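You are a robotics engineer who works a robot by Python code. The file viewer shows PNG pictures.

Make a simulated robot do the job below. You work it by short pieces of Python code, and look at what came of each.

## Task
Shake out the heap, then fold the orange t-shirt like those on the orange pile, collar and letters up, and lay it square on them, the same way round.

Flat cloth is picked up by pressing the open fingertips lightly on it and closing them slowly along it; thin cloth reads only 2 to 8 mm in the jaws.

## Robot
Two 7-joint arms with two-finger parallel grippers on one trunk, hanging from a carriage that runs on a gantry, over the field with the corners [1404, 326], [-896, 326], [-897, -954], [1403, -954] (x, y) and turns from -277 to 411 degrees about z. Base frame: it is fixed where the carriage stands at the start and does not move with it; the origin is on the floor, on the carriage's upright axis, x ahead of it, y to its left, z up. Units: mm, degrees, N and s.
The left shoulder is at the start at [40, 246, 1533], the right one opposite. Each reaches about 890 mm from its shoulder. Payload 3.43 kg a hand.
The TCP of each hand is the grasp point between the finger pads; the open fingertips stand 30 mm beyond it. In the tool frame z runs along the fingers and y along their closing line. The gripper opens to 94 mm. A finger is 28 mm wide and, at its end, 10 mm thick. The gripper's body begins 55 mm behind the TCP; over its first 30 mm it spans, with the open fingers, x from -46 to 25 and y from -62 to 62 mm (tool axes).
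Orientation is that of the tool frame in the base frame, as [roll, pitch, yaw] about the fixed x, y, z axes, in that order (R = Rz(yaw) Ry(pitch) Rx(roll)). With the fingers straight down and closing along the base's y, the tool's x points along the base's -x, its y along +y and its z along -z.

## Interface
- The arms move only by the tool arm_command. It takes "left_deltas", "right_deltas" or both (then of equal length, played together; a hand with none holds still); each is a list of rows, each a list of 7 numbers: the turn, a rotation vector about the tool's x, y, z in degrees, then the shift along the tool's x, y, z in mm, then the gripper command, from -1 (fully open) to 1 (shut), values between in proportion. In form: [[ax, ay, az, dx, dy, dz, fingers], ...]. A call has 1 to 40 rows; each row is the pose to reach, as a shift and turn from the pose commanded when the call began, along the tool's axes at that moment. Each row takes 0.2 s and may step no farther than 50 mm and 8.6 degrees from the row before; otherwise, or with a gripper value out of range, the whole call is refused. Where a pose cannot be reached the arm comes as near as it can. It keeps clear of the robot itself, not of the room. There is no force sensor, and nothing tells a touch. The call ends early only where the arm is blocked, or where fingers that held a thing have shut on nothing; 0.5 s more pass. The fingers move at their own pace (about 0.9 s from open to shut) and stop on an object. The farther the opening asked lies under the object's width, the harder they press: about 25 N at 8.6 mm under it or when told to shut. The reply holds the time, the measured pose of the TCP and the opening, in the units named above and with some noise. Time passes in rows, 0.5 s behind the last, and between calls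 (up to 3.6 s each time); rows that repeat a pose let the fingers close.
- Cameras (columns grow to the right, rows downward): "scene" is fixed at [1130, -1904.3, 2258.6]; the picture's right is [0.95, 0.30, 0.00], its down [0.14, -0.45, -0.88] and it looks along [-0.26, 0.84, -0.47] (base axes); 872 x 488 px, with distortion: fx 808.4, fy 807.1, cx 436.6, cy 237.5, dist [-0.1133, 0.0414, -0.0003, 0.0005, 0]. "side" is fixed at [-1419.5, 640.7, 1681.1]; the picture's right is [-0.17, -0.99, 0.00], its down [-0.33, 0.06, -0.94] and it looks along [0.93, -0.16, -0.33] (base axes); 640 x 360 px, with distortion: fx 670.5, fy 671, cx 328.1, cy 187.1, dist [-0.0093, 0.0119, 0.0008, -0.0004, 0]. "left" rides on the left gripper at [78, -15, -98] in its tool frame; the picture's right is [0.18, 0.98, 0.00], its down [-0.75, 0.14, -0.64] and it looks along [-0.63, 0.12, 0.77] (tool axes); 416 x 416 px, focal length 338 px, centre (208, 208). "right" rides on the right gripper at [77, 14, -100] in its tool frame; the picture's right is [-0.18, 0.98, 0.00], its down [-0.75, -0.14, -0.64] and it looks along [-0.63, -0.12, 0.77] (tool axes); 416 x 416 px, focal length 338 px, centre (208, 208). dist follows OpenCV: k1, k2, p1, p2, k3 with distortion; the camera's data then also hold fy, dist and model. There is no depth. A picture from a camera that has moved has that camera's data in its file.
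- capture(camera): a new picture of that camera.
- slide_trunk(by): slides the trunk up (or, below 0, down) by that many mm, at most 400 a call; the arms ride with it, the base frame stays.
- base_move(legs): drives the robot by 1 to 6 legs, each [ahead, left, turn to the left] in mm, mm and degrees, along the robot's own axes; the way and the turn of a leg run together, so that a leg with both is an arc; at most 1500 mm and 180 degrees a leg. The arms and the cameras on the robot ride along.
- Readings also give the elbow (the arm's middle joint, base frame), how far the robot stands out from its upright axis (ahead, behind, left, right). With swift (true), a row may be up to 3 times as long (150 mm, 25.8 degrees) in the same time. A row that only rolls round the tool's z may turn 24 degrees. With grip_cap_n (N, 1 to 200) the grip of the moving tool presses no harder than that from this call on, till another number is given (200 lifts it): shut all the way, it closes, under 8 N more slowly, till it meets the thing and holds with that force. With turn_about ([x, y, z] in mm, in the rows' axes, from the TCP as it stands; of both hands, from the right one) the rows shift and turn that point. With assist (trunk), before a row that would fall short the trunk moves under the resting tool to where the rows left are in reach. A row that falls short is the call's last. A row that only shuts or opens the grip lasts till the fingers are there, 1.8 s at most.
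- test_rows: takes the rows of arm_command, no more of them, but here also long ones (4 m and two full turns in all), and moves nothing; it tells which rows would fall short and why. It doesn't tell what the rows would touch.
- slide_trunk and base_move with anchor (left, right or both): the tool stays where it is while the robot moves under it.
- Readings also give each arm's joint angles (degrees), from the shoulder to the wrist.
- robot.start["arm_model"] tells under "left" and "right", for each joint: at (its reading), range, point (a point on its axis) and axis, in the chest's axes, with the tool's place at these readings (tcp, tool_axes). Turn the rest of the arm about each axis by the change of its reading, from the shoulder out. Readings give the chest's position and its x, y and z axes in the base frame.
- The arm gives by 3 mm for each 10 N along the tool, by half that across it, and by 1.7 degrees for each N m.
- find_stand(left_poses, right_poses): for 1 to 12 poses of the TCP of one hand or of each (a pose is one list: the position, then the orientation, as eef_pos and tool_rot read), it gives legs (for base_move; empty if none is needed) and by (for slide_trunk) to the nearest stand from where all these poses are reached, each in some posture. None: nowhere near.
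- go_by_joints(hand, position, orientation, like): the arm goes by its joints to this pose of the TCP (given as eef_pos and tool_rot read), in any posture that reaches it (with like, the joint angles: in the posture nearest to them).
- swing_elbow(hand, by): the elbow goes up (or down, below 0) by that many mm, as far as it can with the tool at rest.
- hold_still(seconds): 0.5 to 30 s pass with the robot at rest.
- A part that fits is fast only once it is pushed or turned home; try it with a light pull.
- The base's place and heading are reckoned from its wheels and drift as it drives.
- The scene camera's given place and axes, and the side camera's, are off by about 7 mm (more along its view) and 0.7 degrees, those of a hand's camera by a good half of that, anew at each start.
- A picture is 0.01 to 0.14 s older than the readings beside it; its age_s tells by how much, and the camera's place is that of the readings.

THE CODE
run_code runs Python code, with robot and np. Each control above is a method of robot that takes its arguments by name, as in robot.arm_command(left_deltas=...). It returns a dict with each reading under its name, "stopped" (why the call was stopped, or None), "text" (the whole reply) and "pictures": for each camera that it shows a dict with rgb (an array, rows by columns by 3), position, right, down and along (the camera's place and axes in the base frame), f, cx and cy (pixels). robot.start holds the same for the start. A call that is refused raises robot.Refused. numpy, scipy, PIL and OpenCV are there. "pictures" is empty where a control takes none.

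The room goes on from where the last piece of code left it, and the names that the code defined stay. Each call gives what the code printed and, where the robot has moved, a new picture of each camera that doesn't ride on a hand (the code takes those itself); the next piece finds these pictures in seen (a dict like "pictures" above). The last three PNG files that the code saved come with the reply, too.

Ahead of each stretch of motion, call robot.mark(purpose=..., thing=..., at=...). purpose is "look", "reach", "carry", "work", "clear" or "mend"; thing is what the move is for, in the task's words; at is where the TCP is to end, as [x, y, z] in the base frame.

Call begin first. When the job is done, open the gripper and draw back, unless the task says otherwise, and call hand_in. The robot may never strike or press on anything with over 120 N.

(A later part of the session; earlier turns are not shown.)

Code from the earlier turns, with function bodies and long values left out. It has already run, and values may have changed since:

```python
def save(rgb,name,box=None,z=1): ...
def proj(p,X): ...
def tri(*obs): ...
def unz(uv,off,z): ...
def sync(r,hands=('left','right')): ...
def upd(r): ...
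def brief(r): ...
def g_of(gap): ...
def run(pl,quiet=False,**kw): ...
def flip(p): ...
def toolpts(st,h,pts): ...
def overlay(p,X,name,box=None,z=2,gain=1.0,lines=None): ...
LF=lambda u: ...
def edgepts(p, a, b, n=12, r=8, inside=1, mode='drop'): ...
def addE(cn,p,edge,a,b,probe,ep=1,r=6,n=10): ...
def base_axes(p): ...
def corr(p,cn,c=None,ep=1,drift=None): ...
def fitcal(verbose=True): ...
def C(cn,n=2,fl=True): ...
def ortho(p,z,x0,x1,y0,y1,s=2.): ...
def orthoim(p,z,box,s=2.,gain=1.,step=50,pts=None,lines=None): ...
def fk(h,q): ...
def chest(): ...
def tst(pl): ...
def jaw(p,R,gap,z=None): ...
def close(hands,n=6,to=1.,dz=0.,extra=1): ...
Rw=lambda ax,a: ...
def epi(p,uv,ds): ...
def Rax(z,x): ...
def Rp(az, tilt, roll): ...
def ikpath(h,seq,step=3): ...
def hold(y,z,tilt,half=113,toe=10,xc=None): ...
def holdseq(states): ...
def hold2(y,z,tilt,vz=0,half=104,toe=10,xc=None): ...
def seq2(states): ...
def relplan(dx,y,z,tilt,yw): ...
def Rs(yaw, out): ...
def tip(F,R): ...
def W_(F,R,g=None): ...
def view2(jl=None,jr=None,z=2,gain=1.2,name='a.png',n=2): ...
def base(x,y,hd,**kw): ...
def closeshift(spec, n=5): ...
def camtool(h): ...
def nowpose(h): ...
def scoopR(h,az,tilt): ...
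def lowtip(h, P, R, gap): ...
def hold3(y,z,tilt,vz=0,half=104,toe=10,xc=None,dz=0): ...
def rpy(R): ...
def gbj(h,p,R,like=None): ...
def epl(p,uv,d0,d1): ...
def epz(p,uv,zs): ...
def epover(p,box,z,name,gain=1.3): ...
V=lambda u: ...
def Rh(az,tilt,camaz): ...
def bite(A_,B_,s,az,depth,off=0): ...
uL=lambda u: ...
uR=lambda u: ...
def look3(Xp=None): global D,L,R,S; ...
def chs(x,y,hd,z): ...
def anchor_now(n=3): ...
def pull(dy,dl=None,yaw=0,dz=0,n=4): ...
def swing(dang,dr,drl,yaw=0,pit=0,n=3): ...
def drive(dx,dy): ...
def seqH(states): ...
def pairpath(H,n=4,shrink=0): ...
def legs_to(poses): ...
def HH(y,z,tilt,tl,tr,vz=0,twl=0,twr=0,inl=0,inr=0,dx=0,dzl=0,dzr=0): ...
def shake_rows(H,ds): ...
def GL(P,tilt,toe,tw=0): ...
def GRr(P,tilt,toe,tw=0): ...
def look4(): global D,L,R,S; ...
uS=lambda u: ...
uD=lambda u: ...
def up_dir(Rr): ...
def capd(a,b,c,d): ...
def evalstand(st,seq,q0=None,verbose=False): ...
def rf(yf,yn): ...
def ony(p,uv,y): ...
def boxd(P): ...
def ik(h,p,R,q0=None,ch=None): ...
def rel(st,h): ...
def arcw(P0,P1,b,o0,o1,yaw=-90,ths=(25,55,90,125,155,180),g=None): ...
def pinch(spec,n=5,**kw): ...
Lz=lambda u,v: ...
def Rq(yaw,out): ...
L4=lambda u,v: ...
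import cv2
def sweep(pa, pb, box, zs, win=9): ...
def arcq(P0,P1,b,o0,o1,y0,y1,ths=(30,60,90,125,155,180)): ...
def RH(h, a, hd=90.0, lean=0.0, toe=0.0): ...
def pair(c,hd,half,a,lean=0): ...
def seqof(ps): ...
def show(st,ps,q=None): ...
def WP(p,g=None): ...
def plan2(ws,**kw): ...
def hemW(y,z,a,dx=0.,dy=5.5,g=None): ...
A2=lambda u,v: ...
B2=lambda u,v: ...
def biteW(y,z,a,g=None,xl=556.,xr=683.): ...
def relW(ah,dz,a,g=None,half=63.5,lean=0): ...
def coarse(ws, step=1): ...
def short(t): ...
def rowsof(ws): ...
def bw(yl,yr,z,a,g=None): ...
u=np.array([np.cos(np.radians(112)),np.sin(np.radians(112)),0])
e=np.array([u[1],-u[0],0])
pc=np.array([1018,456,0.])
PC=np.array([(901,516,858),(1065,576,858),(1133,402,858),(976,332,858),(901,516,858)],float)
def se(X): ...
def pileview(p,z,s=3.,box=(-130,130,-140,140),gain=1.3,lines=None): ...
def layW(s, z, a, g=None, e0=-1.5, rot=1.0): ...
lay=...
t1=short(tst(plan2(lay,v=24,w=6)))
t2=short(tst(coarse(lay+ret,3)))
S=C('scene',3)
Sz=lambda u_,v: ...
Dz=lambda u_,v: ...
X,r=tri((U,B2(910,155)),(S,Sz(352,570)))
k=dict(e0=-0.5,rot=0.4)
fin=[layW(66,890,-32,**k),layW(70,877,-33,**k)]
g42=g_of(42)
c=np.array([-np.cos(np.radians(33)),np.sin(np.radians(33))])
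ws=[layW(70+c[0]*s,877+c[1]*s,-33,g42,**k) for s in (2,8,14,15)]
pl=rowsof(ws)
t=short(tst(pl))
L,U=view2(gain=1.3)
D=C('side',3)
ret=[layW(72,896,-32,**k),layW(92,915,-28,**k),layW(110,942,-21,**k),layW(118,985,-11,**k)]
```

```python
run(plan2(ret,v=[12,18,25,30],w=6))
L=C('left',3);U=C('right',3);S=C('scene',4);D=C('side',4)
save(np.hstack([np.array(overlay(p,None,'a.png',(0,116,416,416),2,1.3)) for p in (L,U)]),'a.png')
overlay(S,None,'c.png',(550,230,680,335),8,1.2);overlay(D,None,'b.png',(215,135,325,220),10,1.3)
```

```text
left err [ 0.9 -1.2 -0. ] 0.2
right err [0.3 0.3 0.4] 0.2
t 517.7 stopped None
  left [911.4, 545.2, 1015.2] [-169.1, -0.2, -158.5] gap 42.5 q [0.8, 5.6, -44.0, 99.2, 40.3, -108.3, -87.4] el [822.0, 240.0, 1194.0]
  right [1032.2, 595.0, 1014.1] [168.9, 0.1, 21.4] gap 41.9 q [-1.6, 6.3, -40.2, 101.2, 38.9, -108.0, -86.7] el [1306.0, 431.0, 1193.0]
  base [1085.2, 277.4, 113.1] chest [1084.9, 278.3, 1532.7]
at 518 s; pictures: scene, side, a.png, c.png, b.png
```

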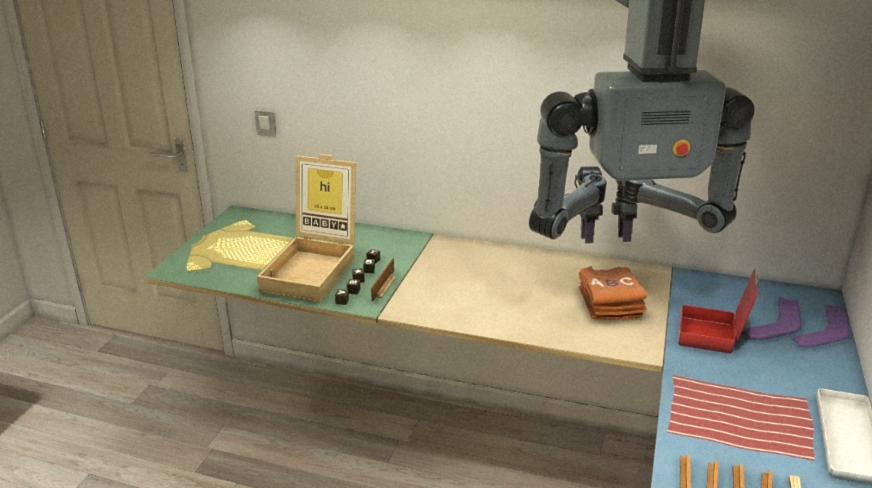

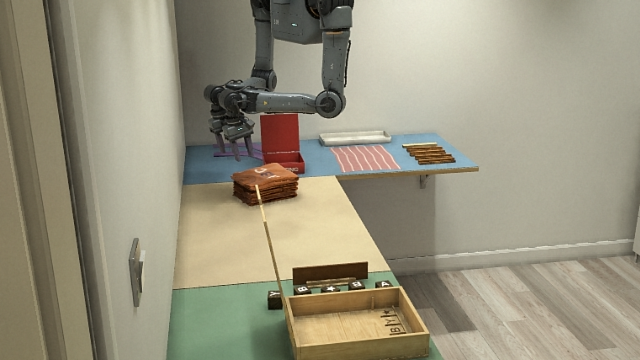

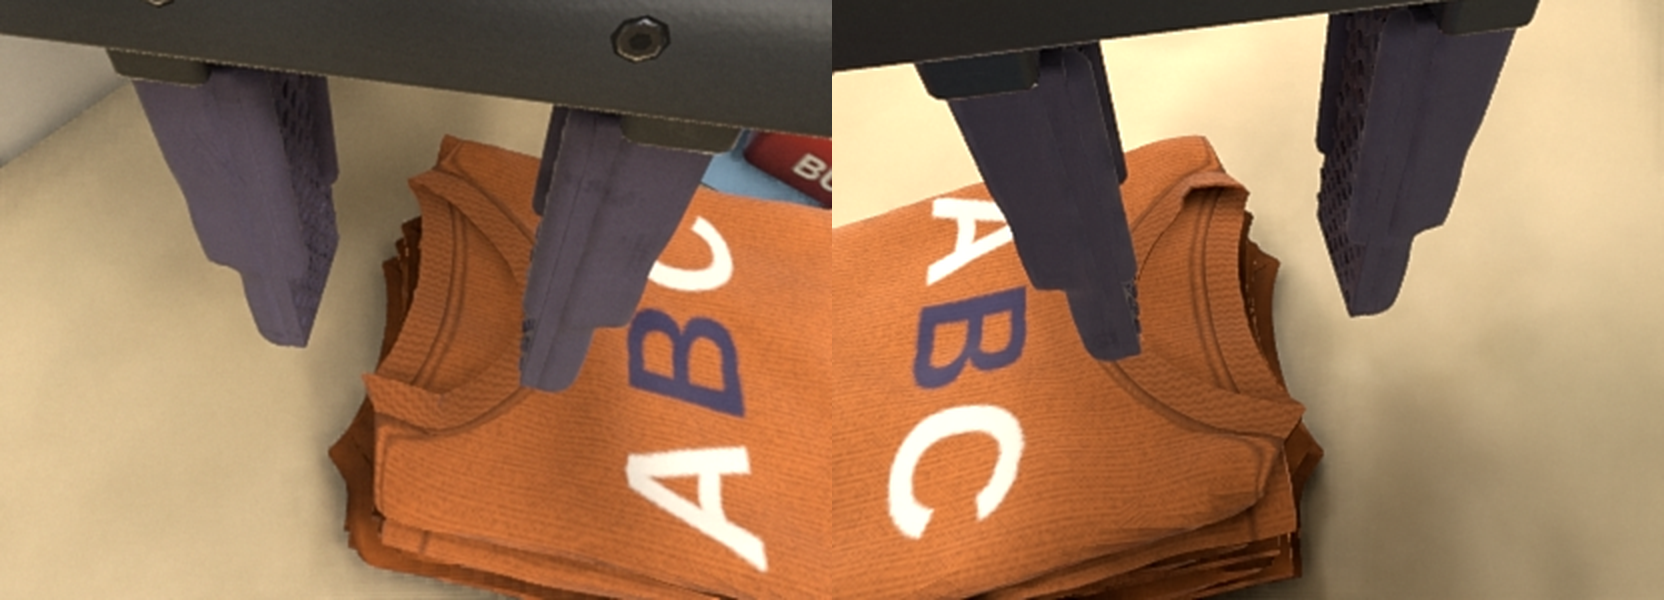

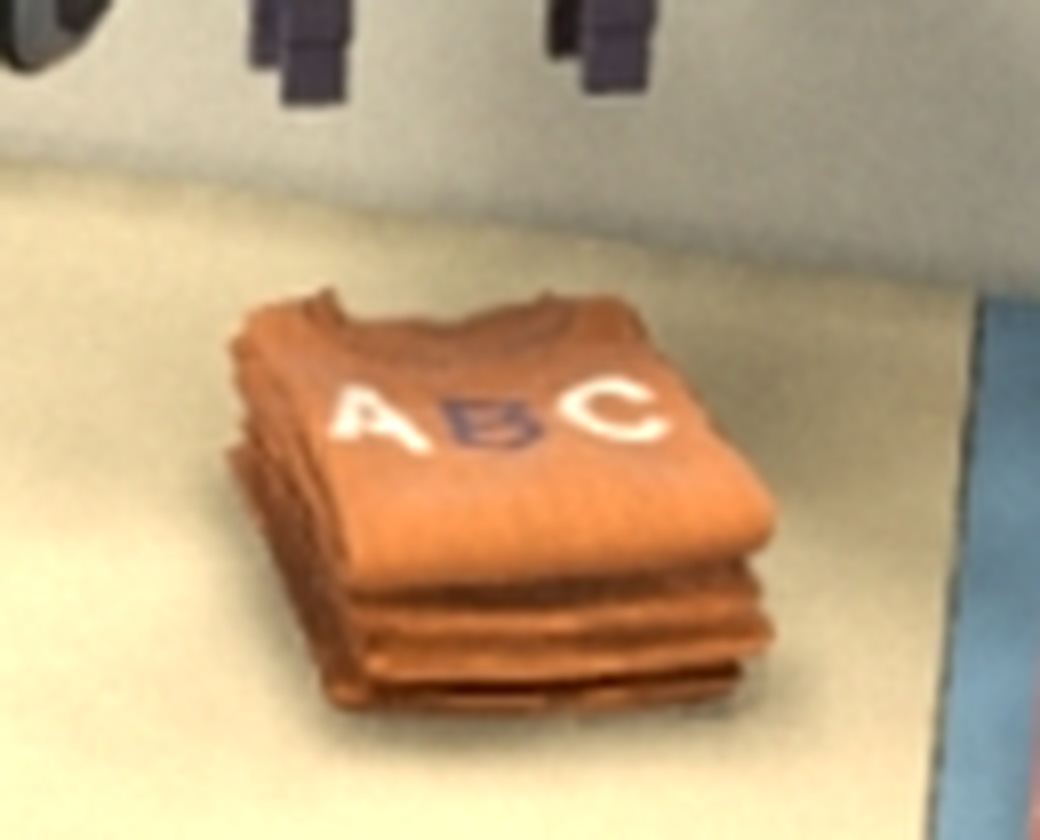

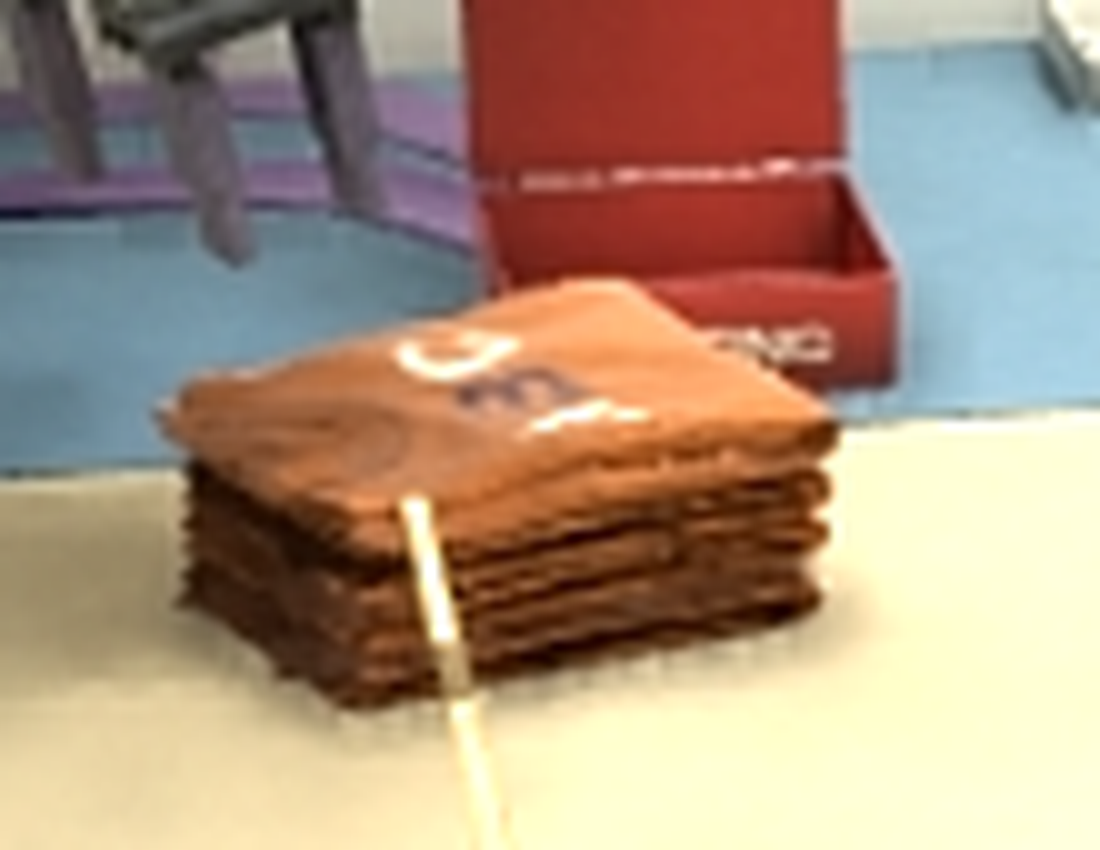

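```python
for nm,a,b_ in [('neckL',(363,375),(1250,194)),('neckR',(409,181),(1305,409)),('hem corner R',(445,136),(1297,530)),('corner L',(381,515),(1205,138)),('A apex',(627,462),(1025,208)),('A foot R',(748,448),(928,283)),('B bottom-left',(744,417),(921,305)),('B top-left',(630,385),(1025,288))]:
    X,r=tri((L,A2(*a)),(U,B2(*b_))); print(nm,se(X),r)
for nm,a,b_ in [('NL',(352,575),(836,425)),('NR',(772,505),(625,283))]:
    X,r=tri((S,Sz(*a)),(D,Dz(*b_))); print(nm,se(X),r)
box=[(-86,-97),(88,-97),(88,97),(-86,97),(-86,-97)]
save(np.hstack([pileview(L,880,lines=[box],gain=1.1),pileview(U,880,lines=[box],gain=1.1)]),'a.png')
save(np.hstack([pileview(S,882,lines=[box],gain=1.1),pileview(D,882,lines=[box],gain=1.1)]),'b.png')
sc=[];zs_=np.arange(855,915,1.5)
for z in zs_:
    g=lambda X:cv2.GaussianBlur(X,(0,0),9)
    def pv(p):
        xs=np.arange(-100,100,.5);ys=np.arange(120,-110,-.5); E,Uu=np.meshgrid(xs,ys); X=pc+E[...,None]*e+Uu[...,None]*u+[0,0,z]
        uv=np.array(proj(p,X.reshape(-1,3))).reshape(len(ys),len(xs),2).astype(np.float32); A=cv2.remap(p['rgb'].astype(np.float32).mean(2),uv[...,0],uv[...,1],cv2.INTER_LINEAR); return A-cv2.GaussianBlur(A,(0,0),6)
    A,B=pv(L),pv(U); sc.append(g(A*B)/np.sqrt(g(A*A)*g(B*B)+1e-6))
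sc=np.array(sc);Z=zs_[sc.argmax(0)];Q=sc.max(0)
for y in range(110,-70,-20): print('%4d'%y,' '.join('%4d%s'%(Z[int((120-y)*2),int((x+100)*2)],' ' if Q[int((120-y)*2),int((x+100)*2)]>.6 else '?') for x in range(-70,80,20)))
```

```text
neckL [-39.4 121.9 879.7] [0.1, 0.1]
neckR [ 57.2 121.5 875.7] [0.1, 0.1]
hem corner R [ 93.4 109.1 872.6] [0.0, 0.0]
corner L [-82.8 106.7 876.6] [0.9, 0.9]
A apex [-52.9  27.3 895.3] [1.6, 1.6]
A foot R [-34.2 -21.6 887.3] [0.0, 0.0]
B bottom-left [-22.8 -22.  888.3] [0.7, 0.7]
B top-left [-19.6  21.6 884.6] [0.5, 0.5]
NL [-86.  -93.7 878.8] [1.6, 1.6]
NR [ 85.  -91.3 895.5] [3.1, 3.1]
 110  865?  910?  874?  879   877?  870?  879?  855?
  90  904?  883?  882   883   859?  871   880?  901?
  70  867?  882?  906?  903?  859?  856?  882?  865?
  50  891?  909?  898?  886?  906?  886?  882?  913?
  30  861?  856?  913?  886?  904?  910?  867?  913?
  10  892?  888?  901?  883   886   886?  886?  900?
 -10  892   888?  888   885   888   891   889   889 
 -30  888?  888?  886?  879   886?  892   888   888?
 -50  858?  859?  874?  913?  867?  855?  877?  882?
at 518 s; pictures: a.png, b.png
```

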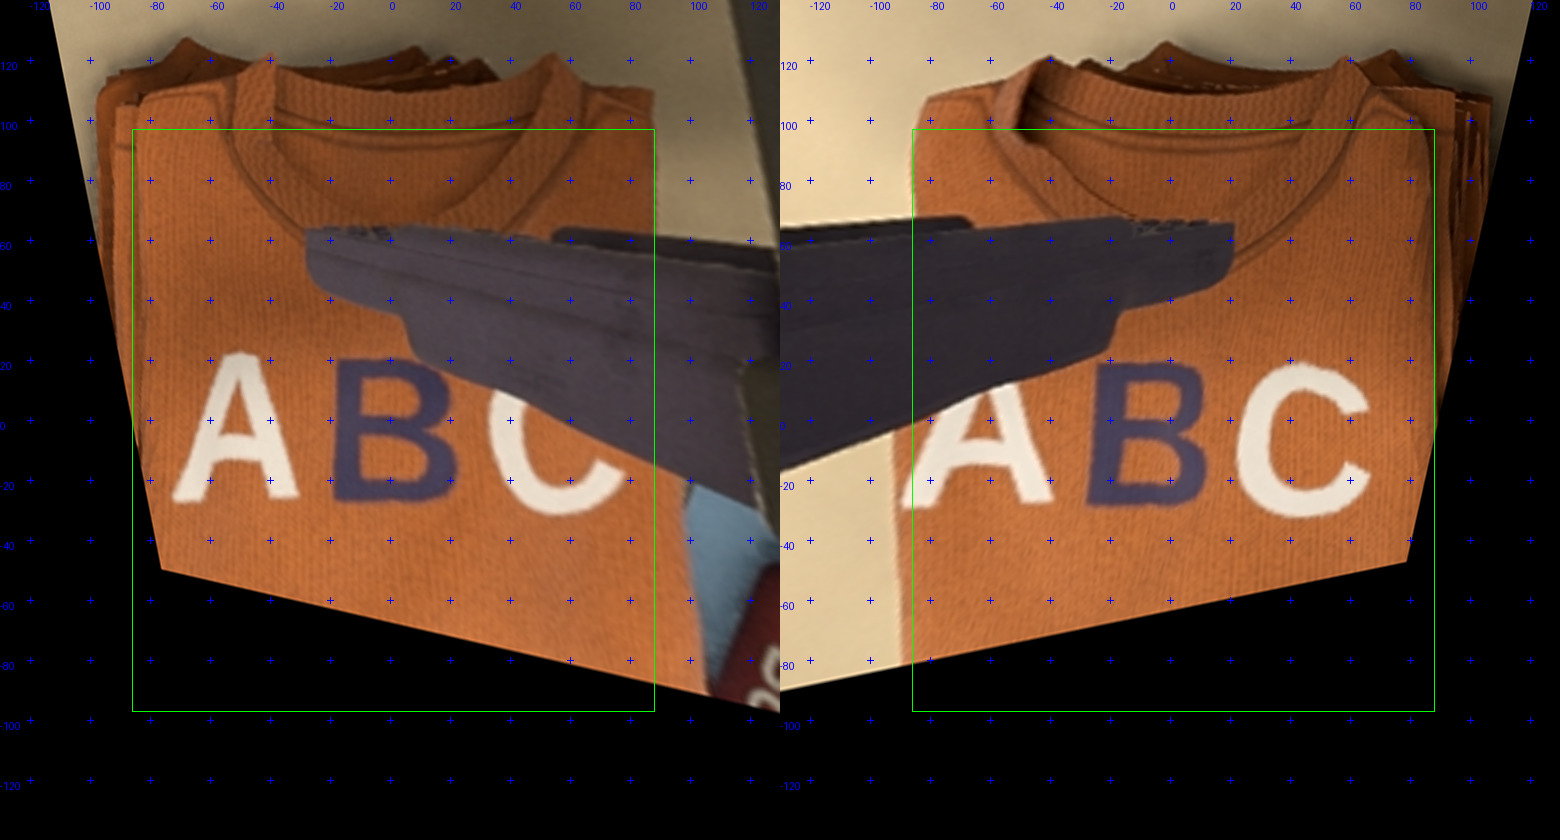

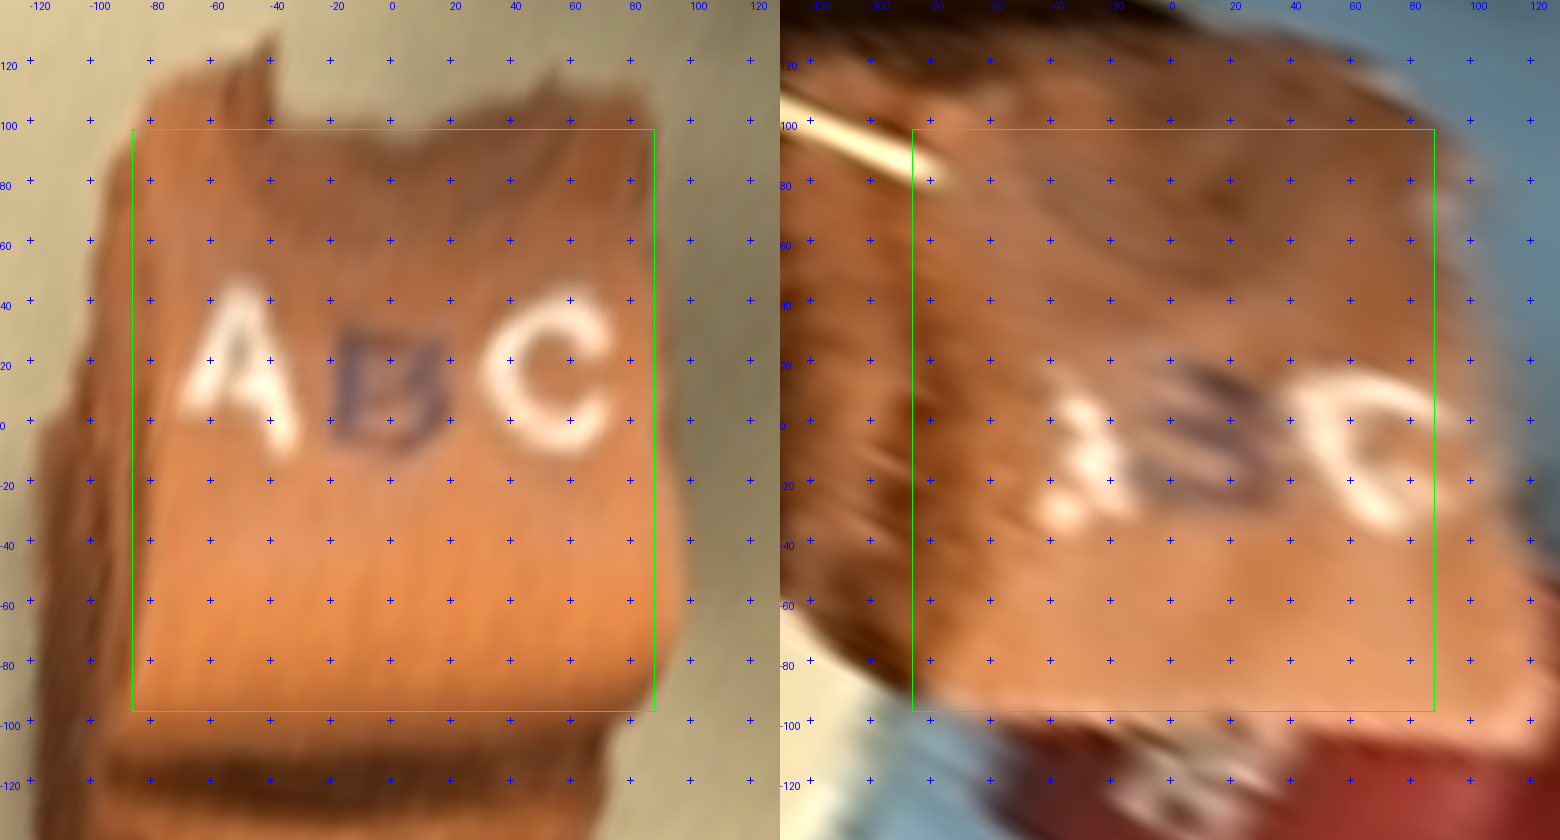

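```python
robot.mark(purpose='clear',thing='orange pile with the folded t-shirt',at=[float(v) for v in (pc-u*200+[0,0,1050]).round()])
pl=plan2([layW(60,1020,-2,-1.,**k)],v=35,w=6); t=short(tst(pl)); print(t); assert t=='OK'; run(pl)
r=robot.base_move(legs=[[-260,0,0]]); upd(r); sync(r); brief(r)
S2=C('scene',4);D2=C('side',4)
save(np.hstack([np.array(overlay(p,None,'c.png',(560,250,670,335),7,1.2)) for p in (S,S2)]),'c.png')
save(np.hstack([np.array(overlay(p,None,'b.png',(220,150,315,215),8,1.3)) for p in (D,D2)]),'b.png')
s0=robot.start['pictures']['scene']['rgb'].astype(float); s1=S2['rgb'].astype(float)
save(np.vstack([s0,s1]).astype(np.uint8),'a.png')
```

```text
OK
left err [ 0.2 -0.6 -0.5] 0.2
right err [ 0.4 -1.  -0.3] 0.4
t 519.7 stopped None
  left [934.3, 487.4, 1050.4] [-178.0, -0.2, -158.4] gap 93.9 q [-1.7, 18.7, -58.5, 117.2, 40.8, -105.1, -71.4] el [763.0, 193.0, 1203.0]
  right [1055.6, 535.8, 1048.8] [177.7, -0.1, 21.4] gap 93.9 q [-4.9, 19.7, -54.8, 118.9, 39.3, -104.3, -70.2] el [1383.0, 437.0, 1205.0]
  base [1085.2, 277.4, 113.1] chest [1084.9, 278.3, 1532.7]
t 521.8 stopped None
  left [1034.9, 251.6, 1050.4] [-178.0, -0.2, -158.6] gap 93.9 q [-1.7, 18.7, -58.5, 117.2, 40.8, -105.1, -71.4] el [863.0, -42.0, 1203.0]
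  right [1156.3, 299.9, 1049.2] [178.2, -0.1, 21.2] gap 93.9 q [-4.8, 20.0, -55.2, 119.1, 39.2, -103.9, -69.8] el [1484.0, 201.0, 1205.0]
  base [1185.1, 42.2, 112.9] chest [1184.9, 42.0, 1532.7]
at 522 s; pictures: scene, side, c.png, b.png, a.png
```

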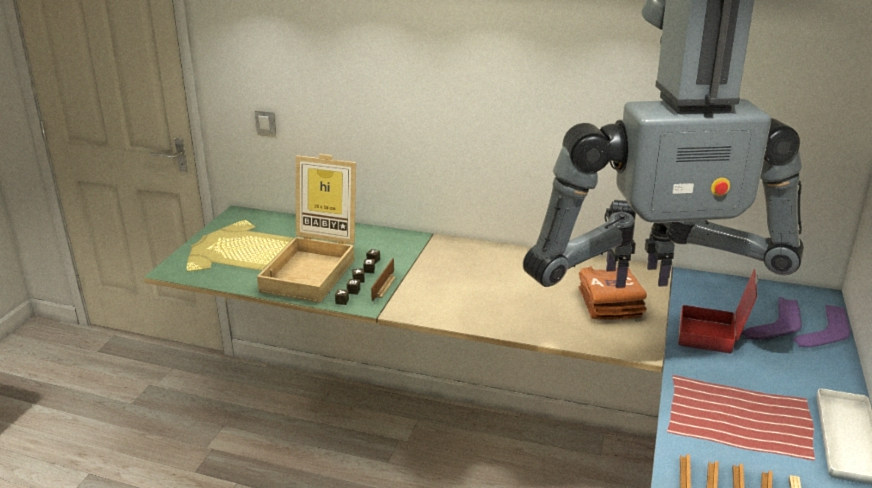

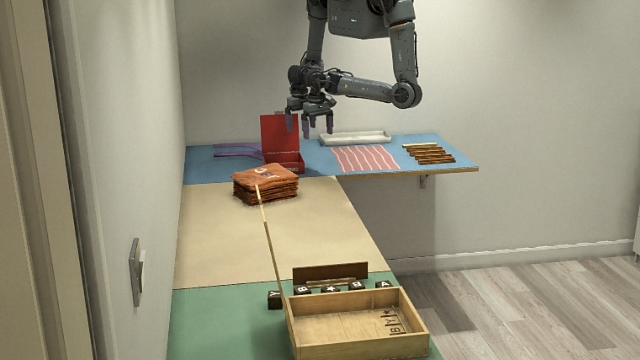

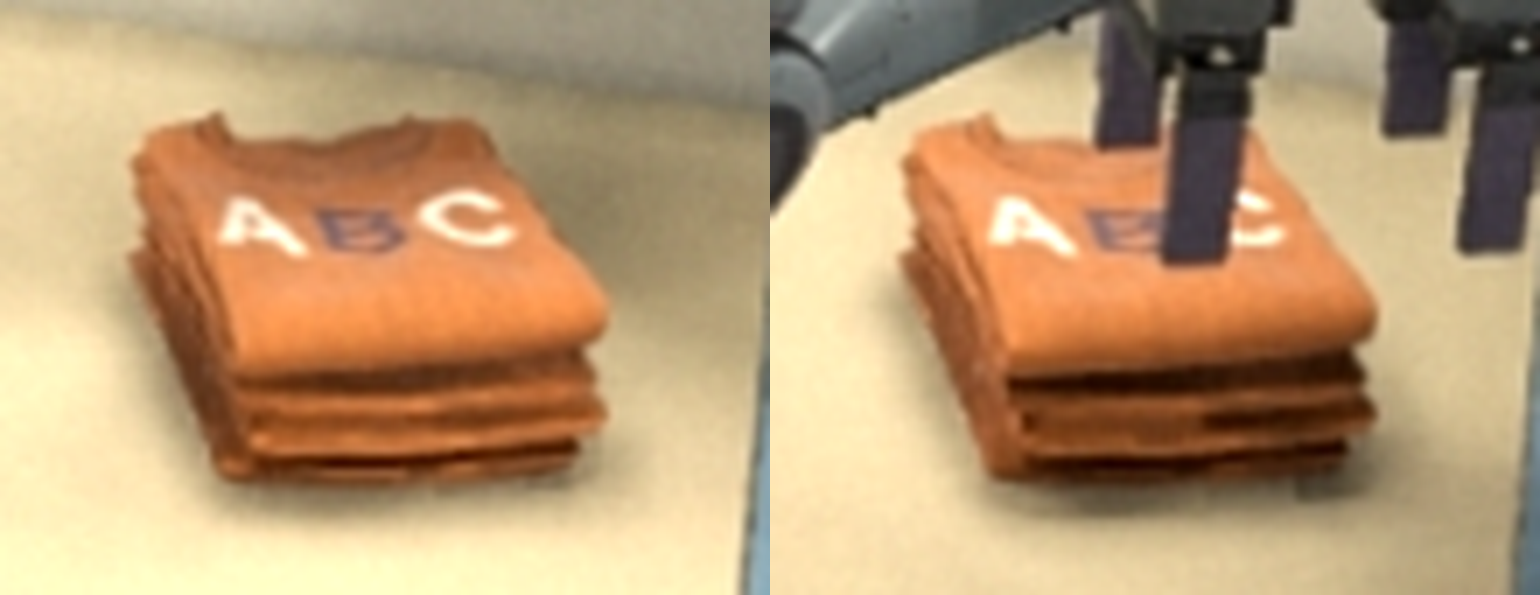

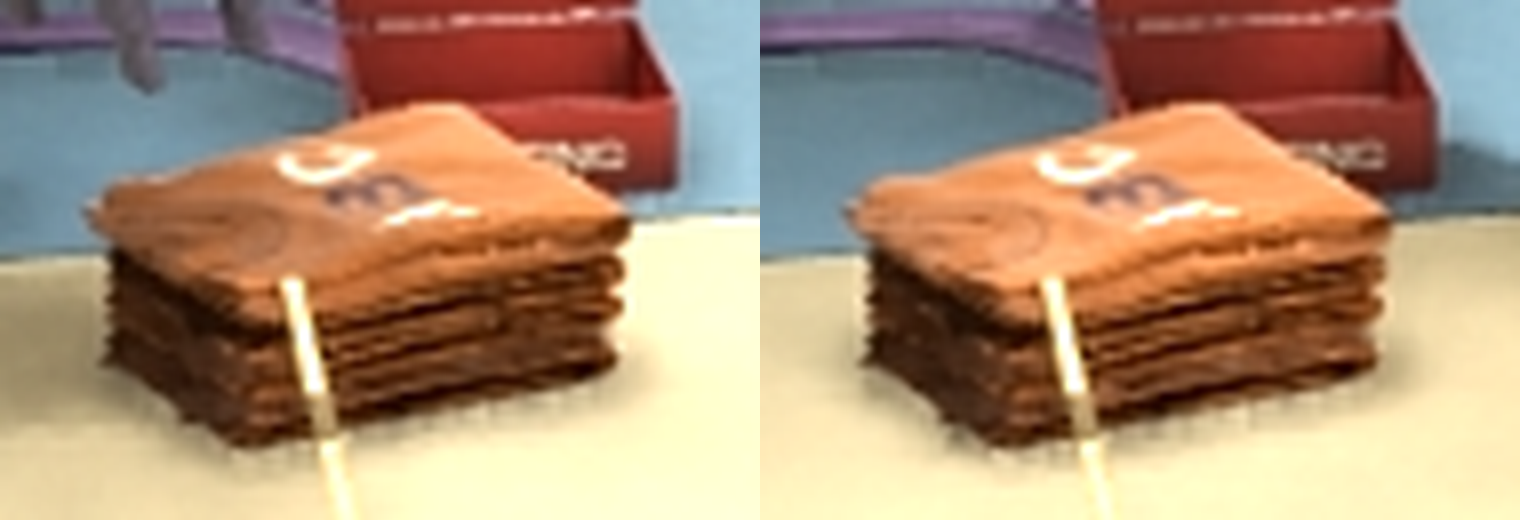

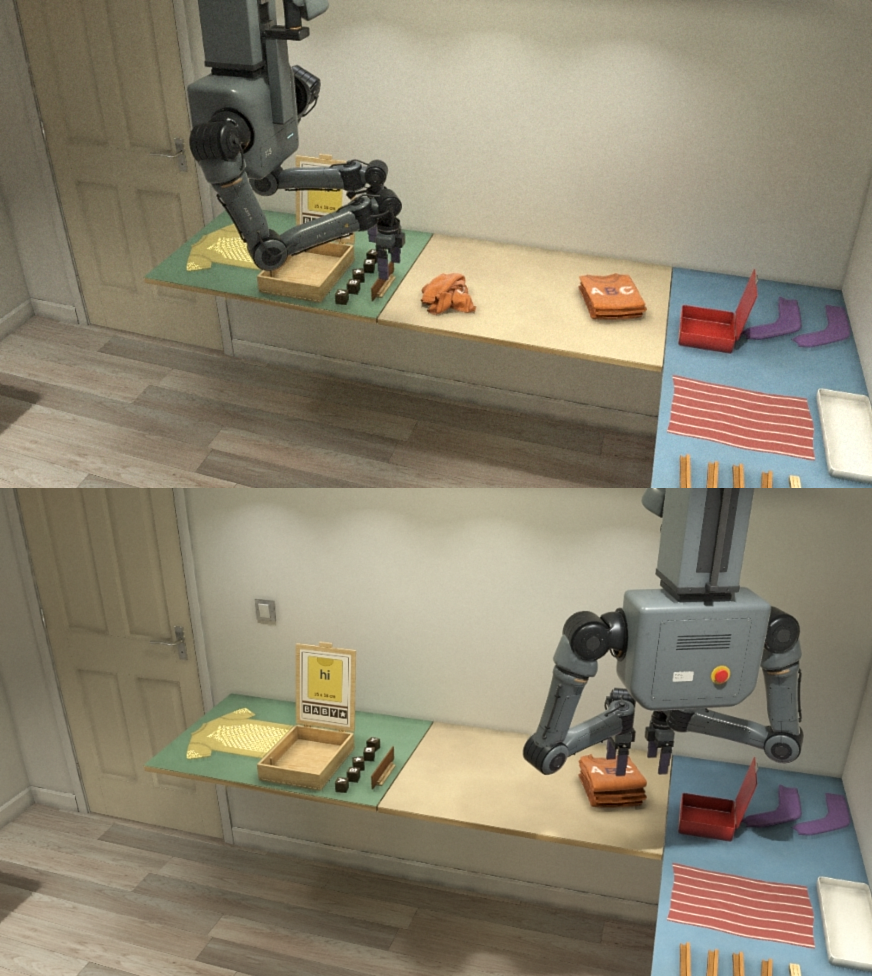

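Request:
hand_in()

```text
Handed in.
```

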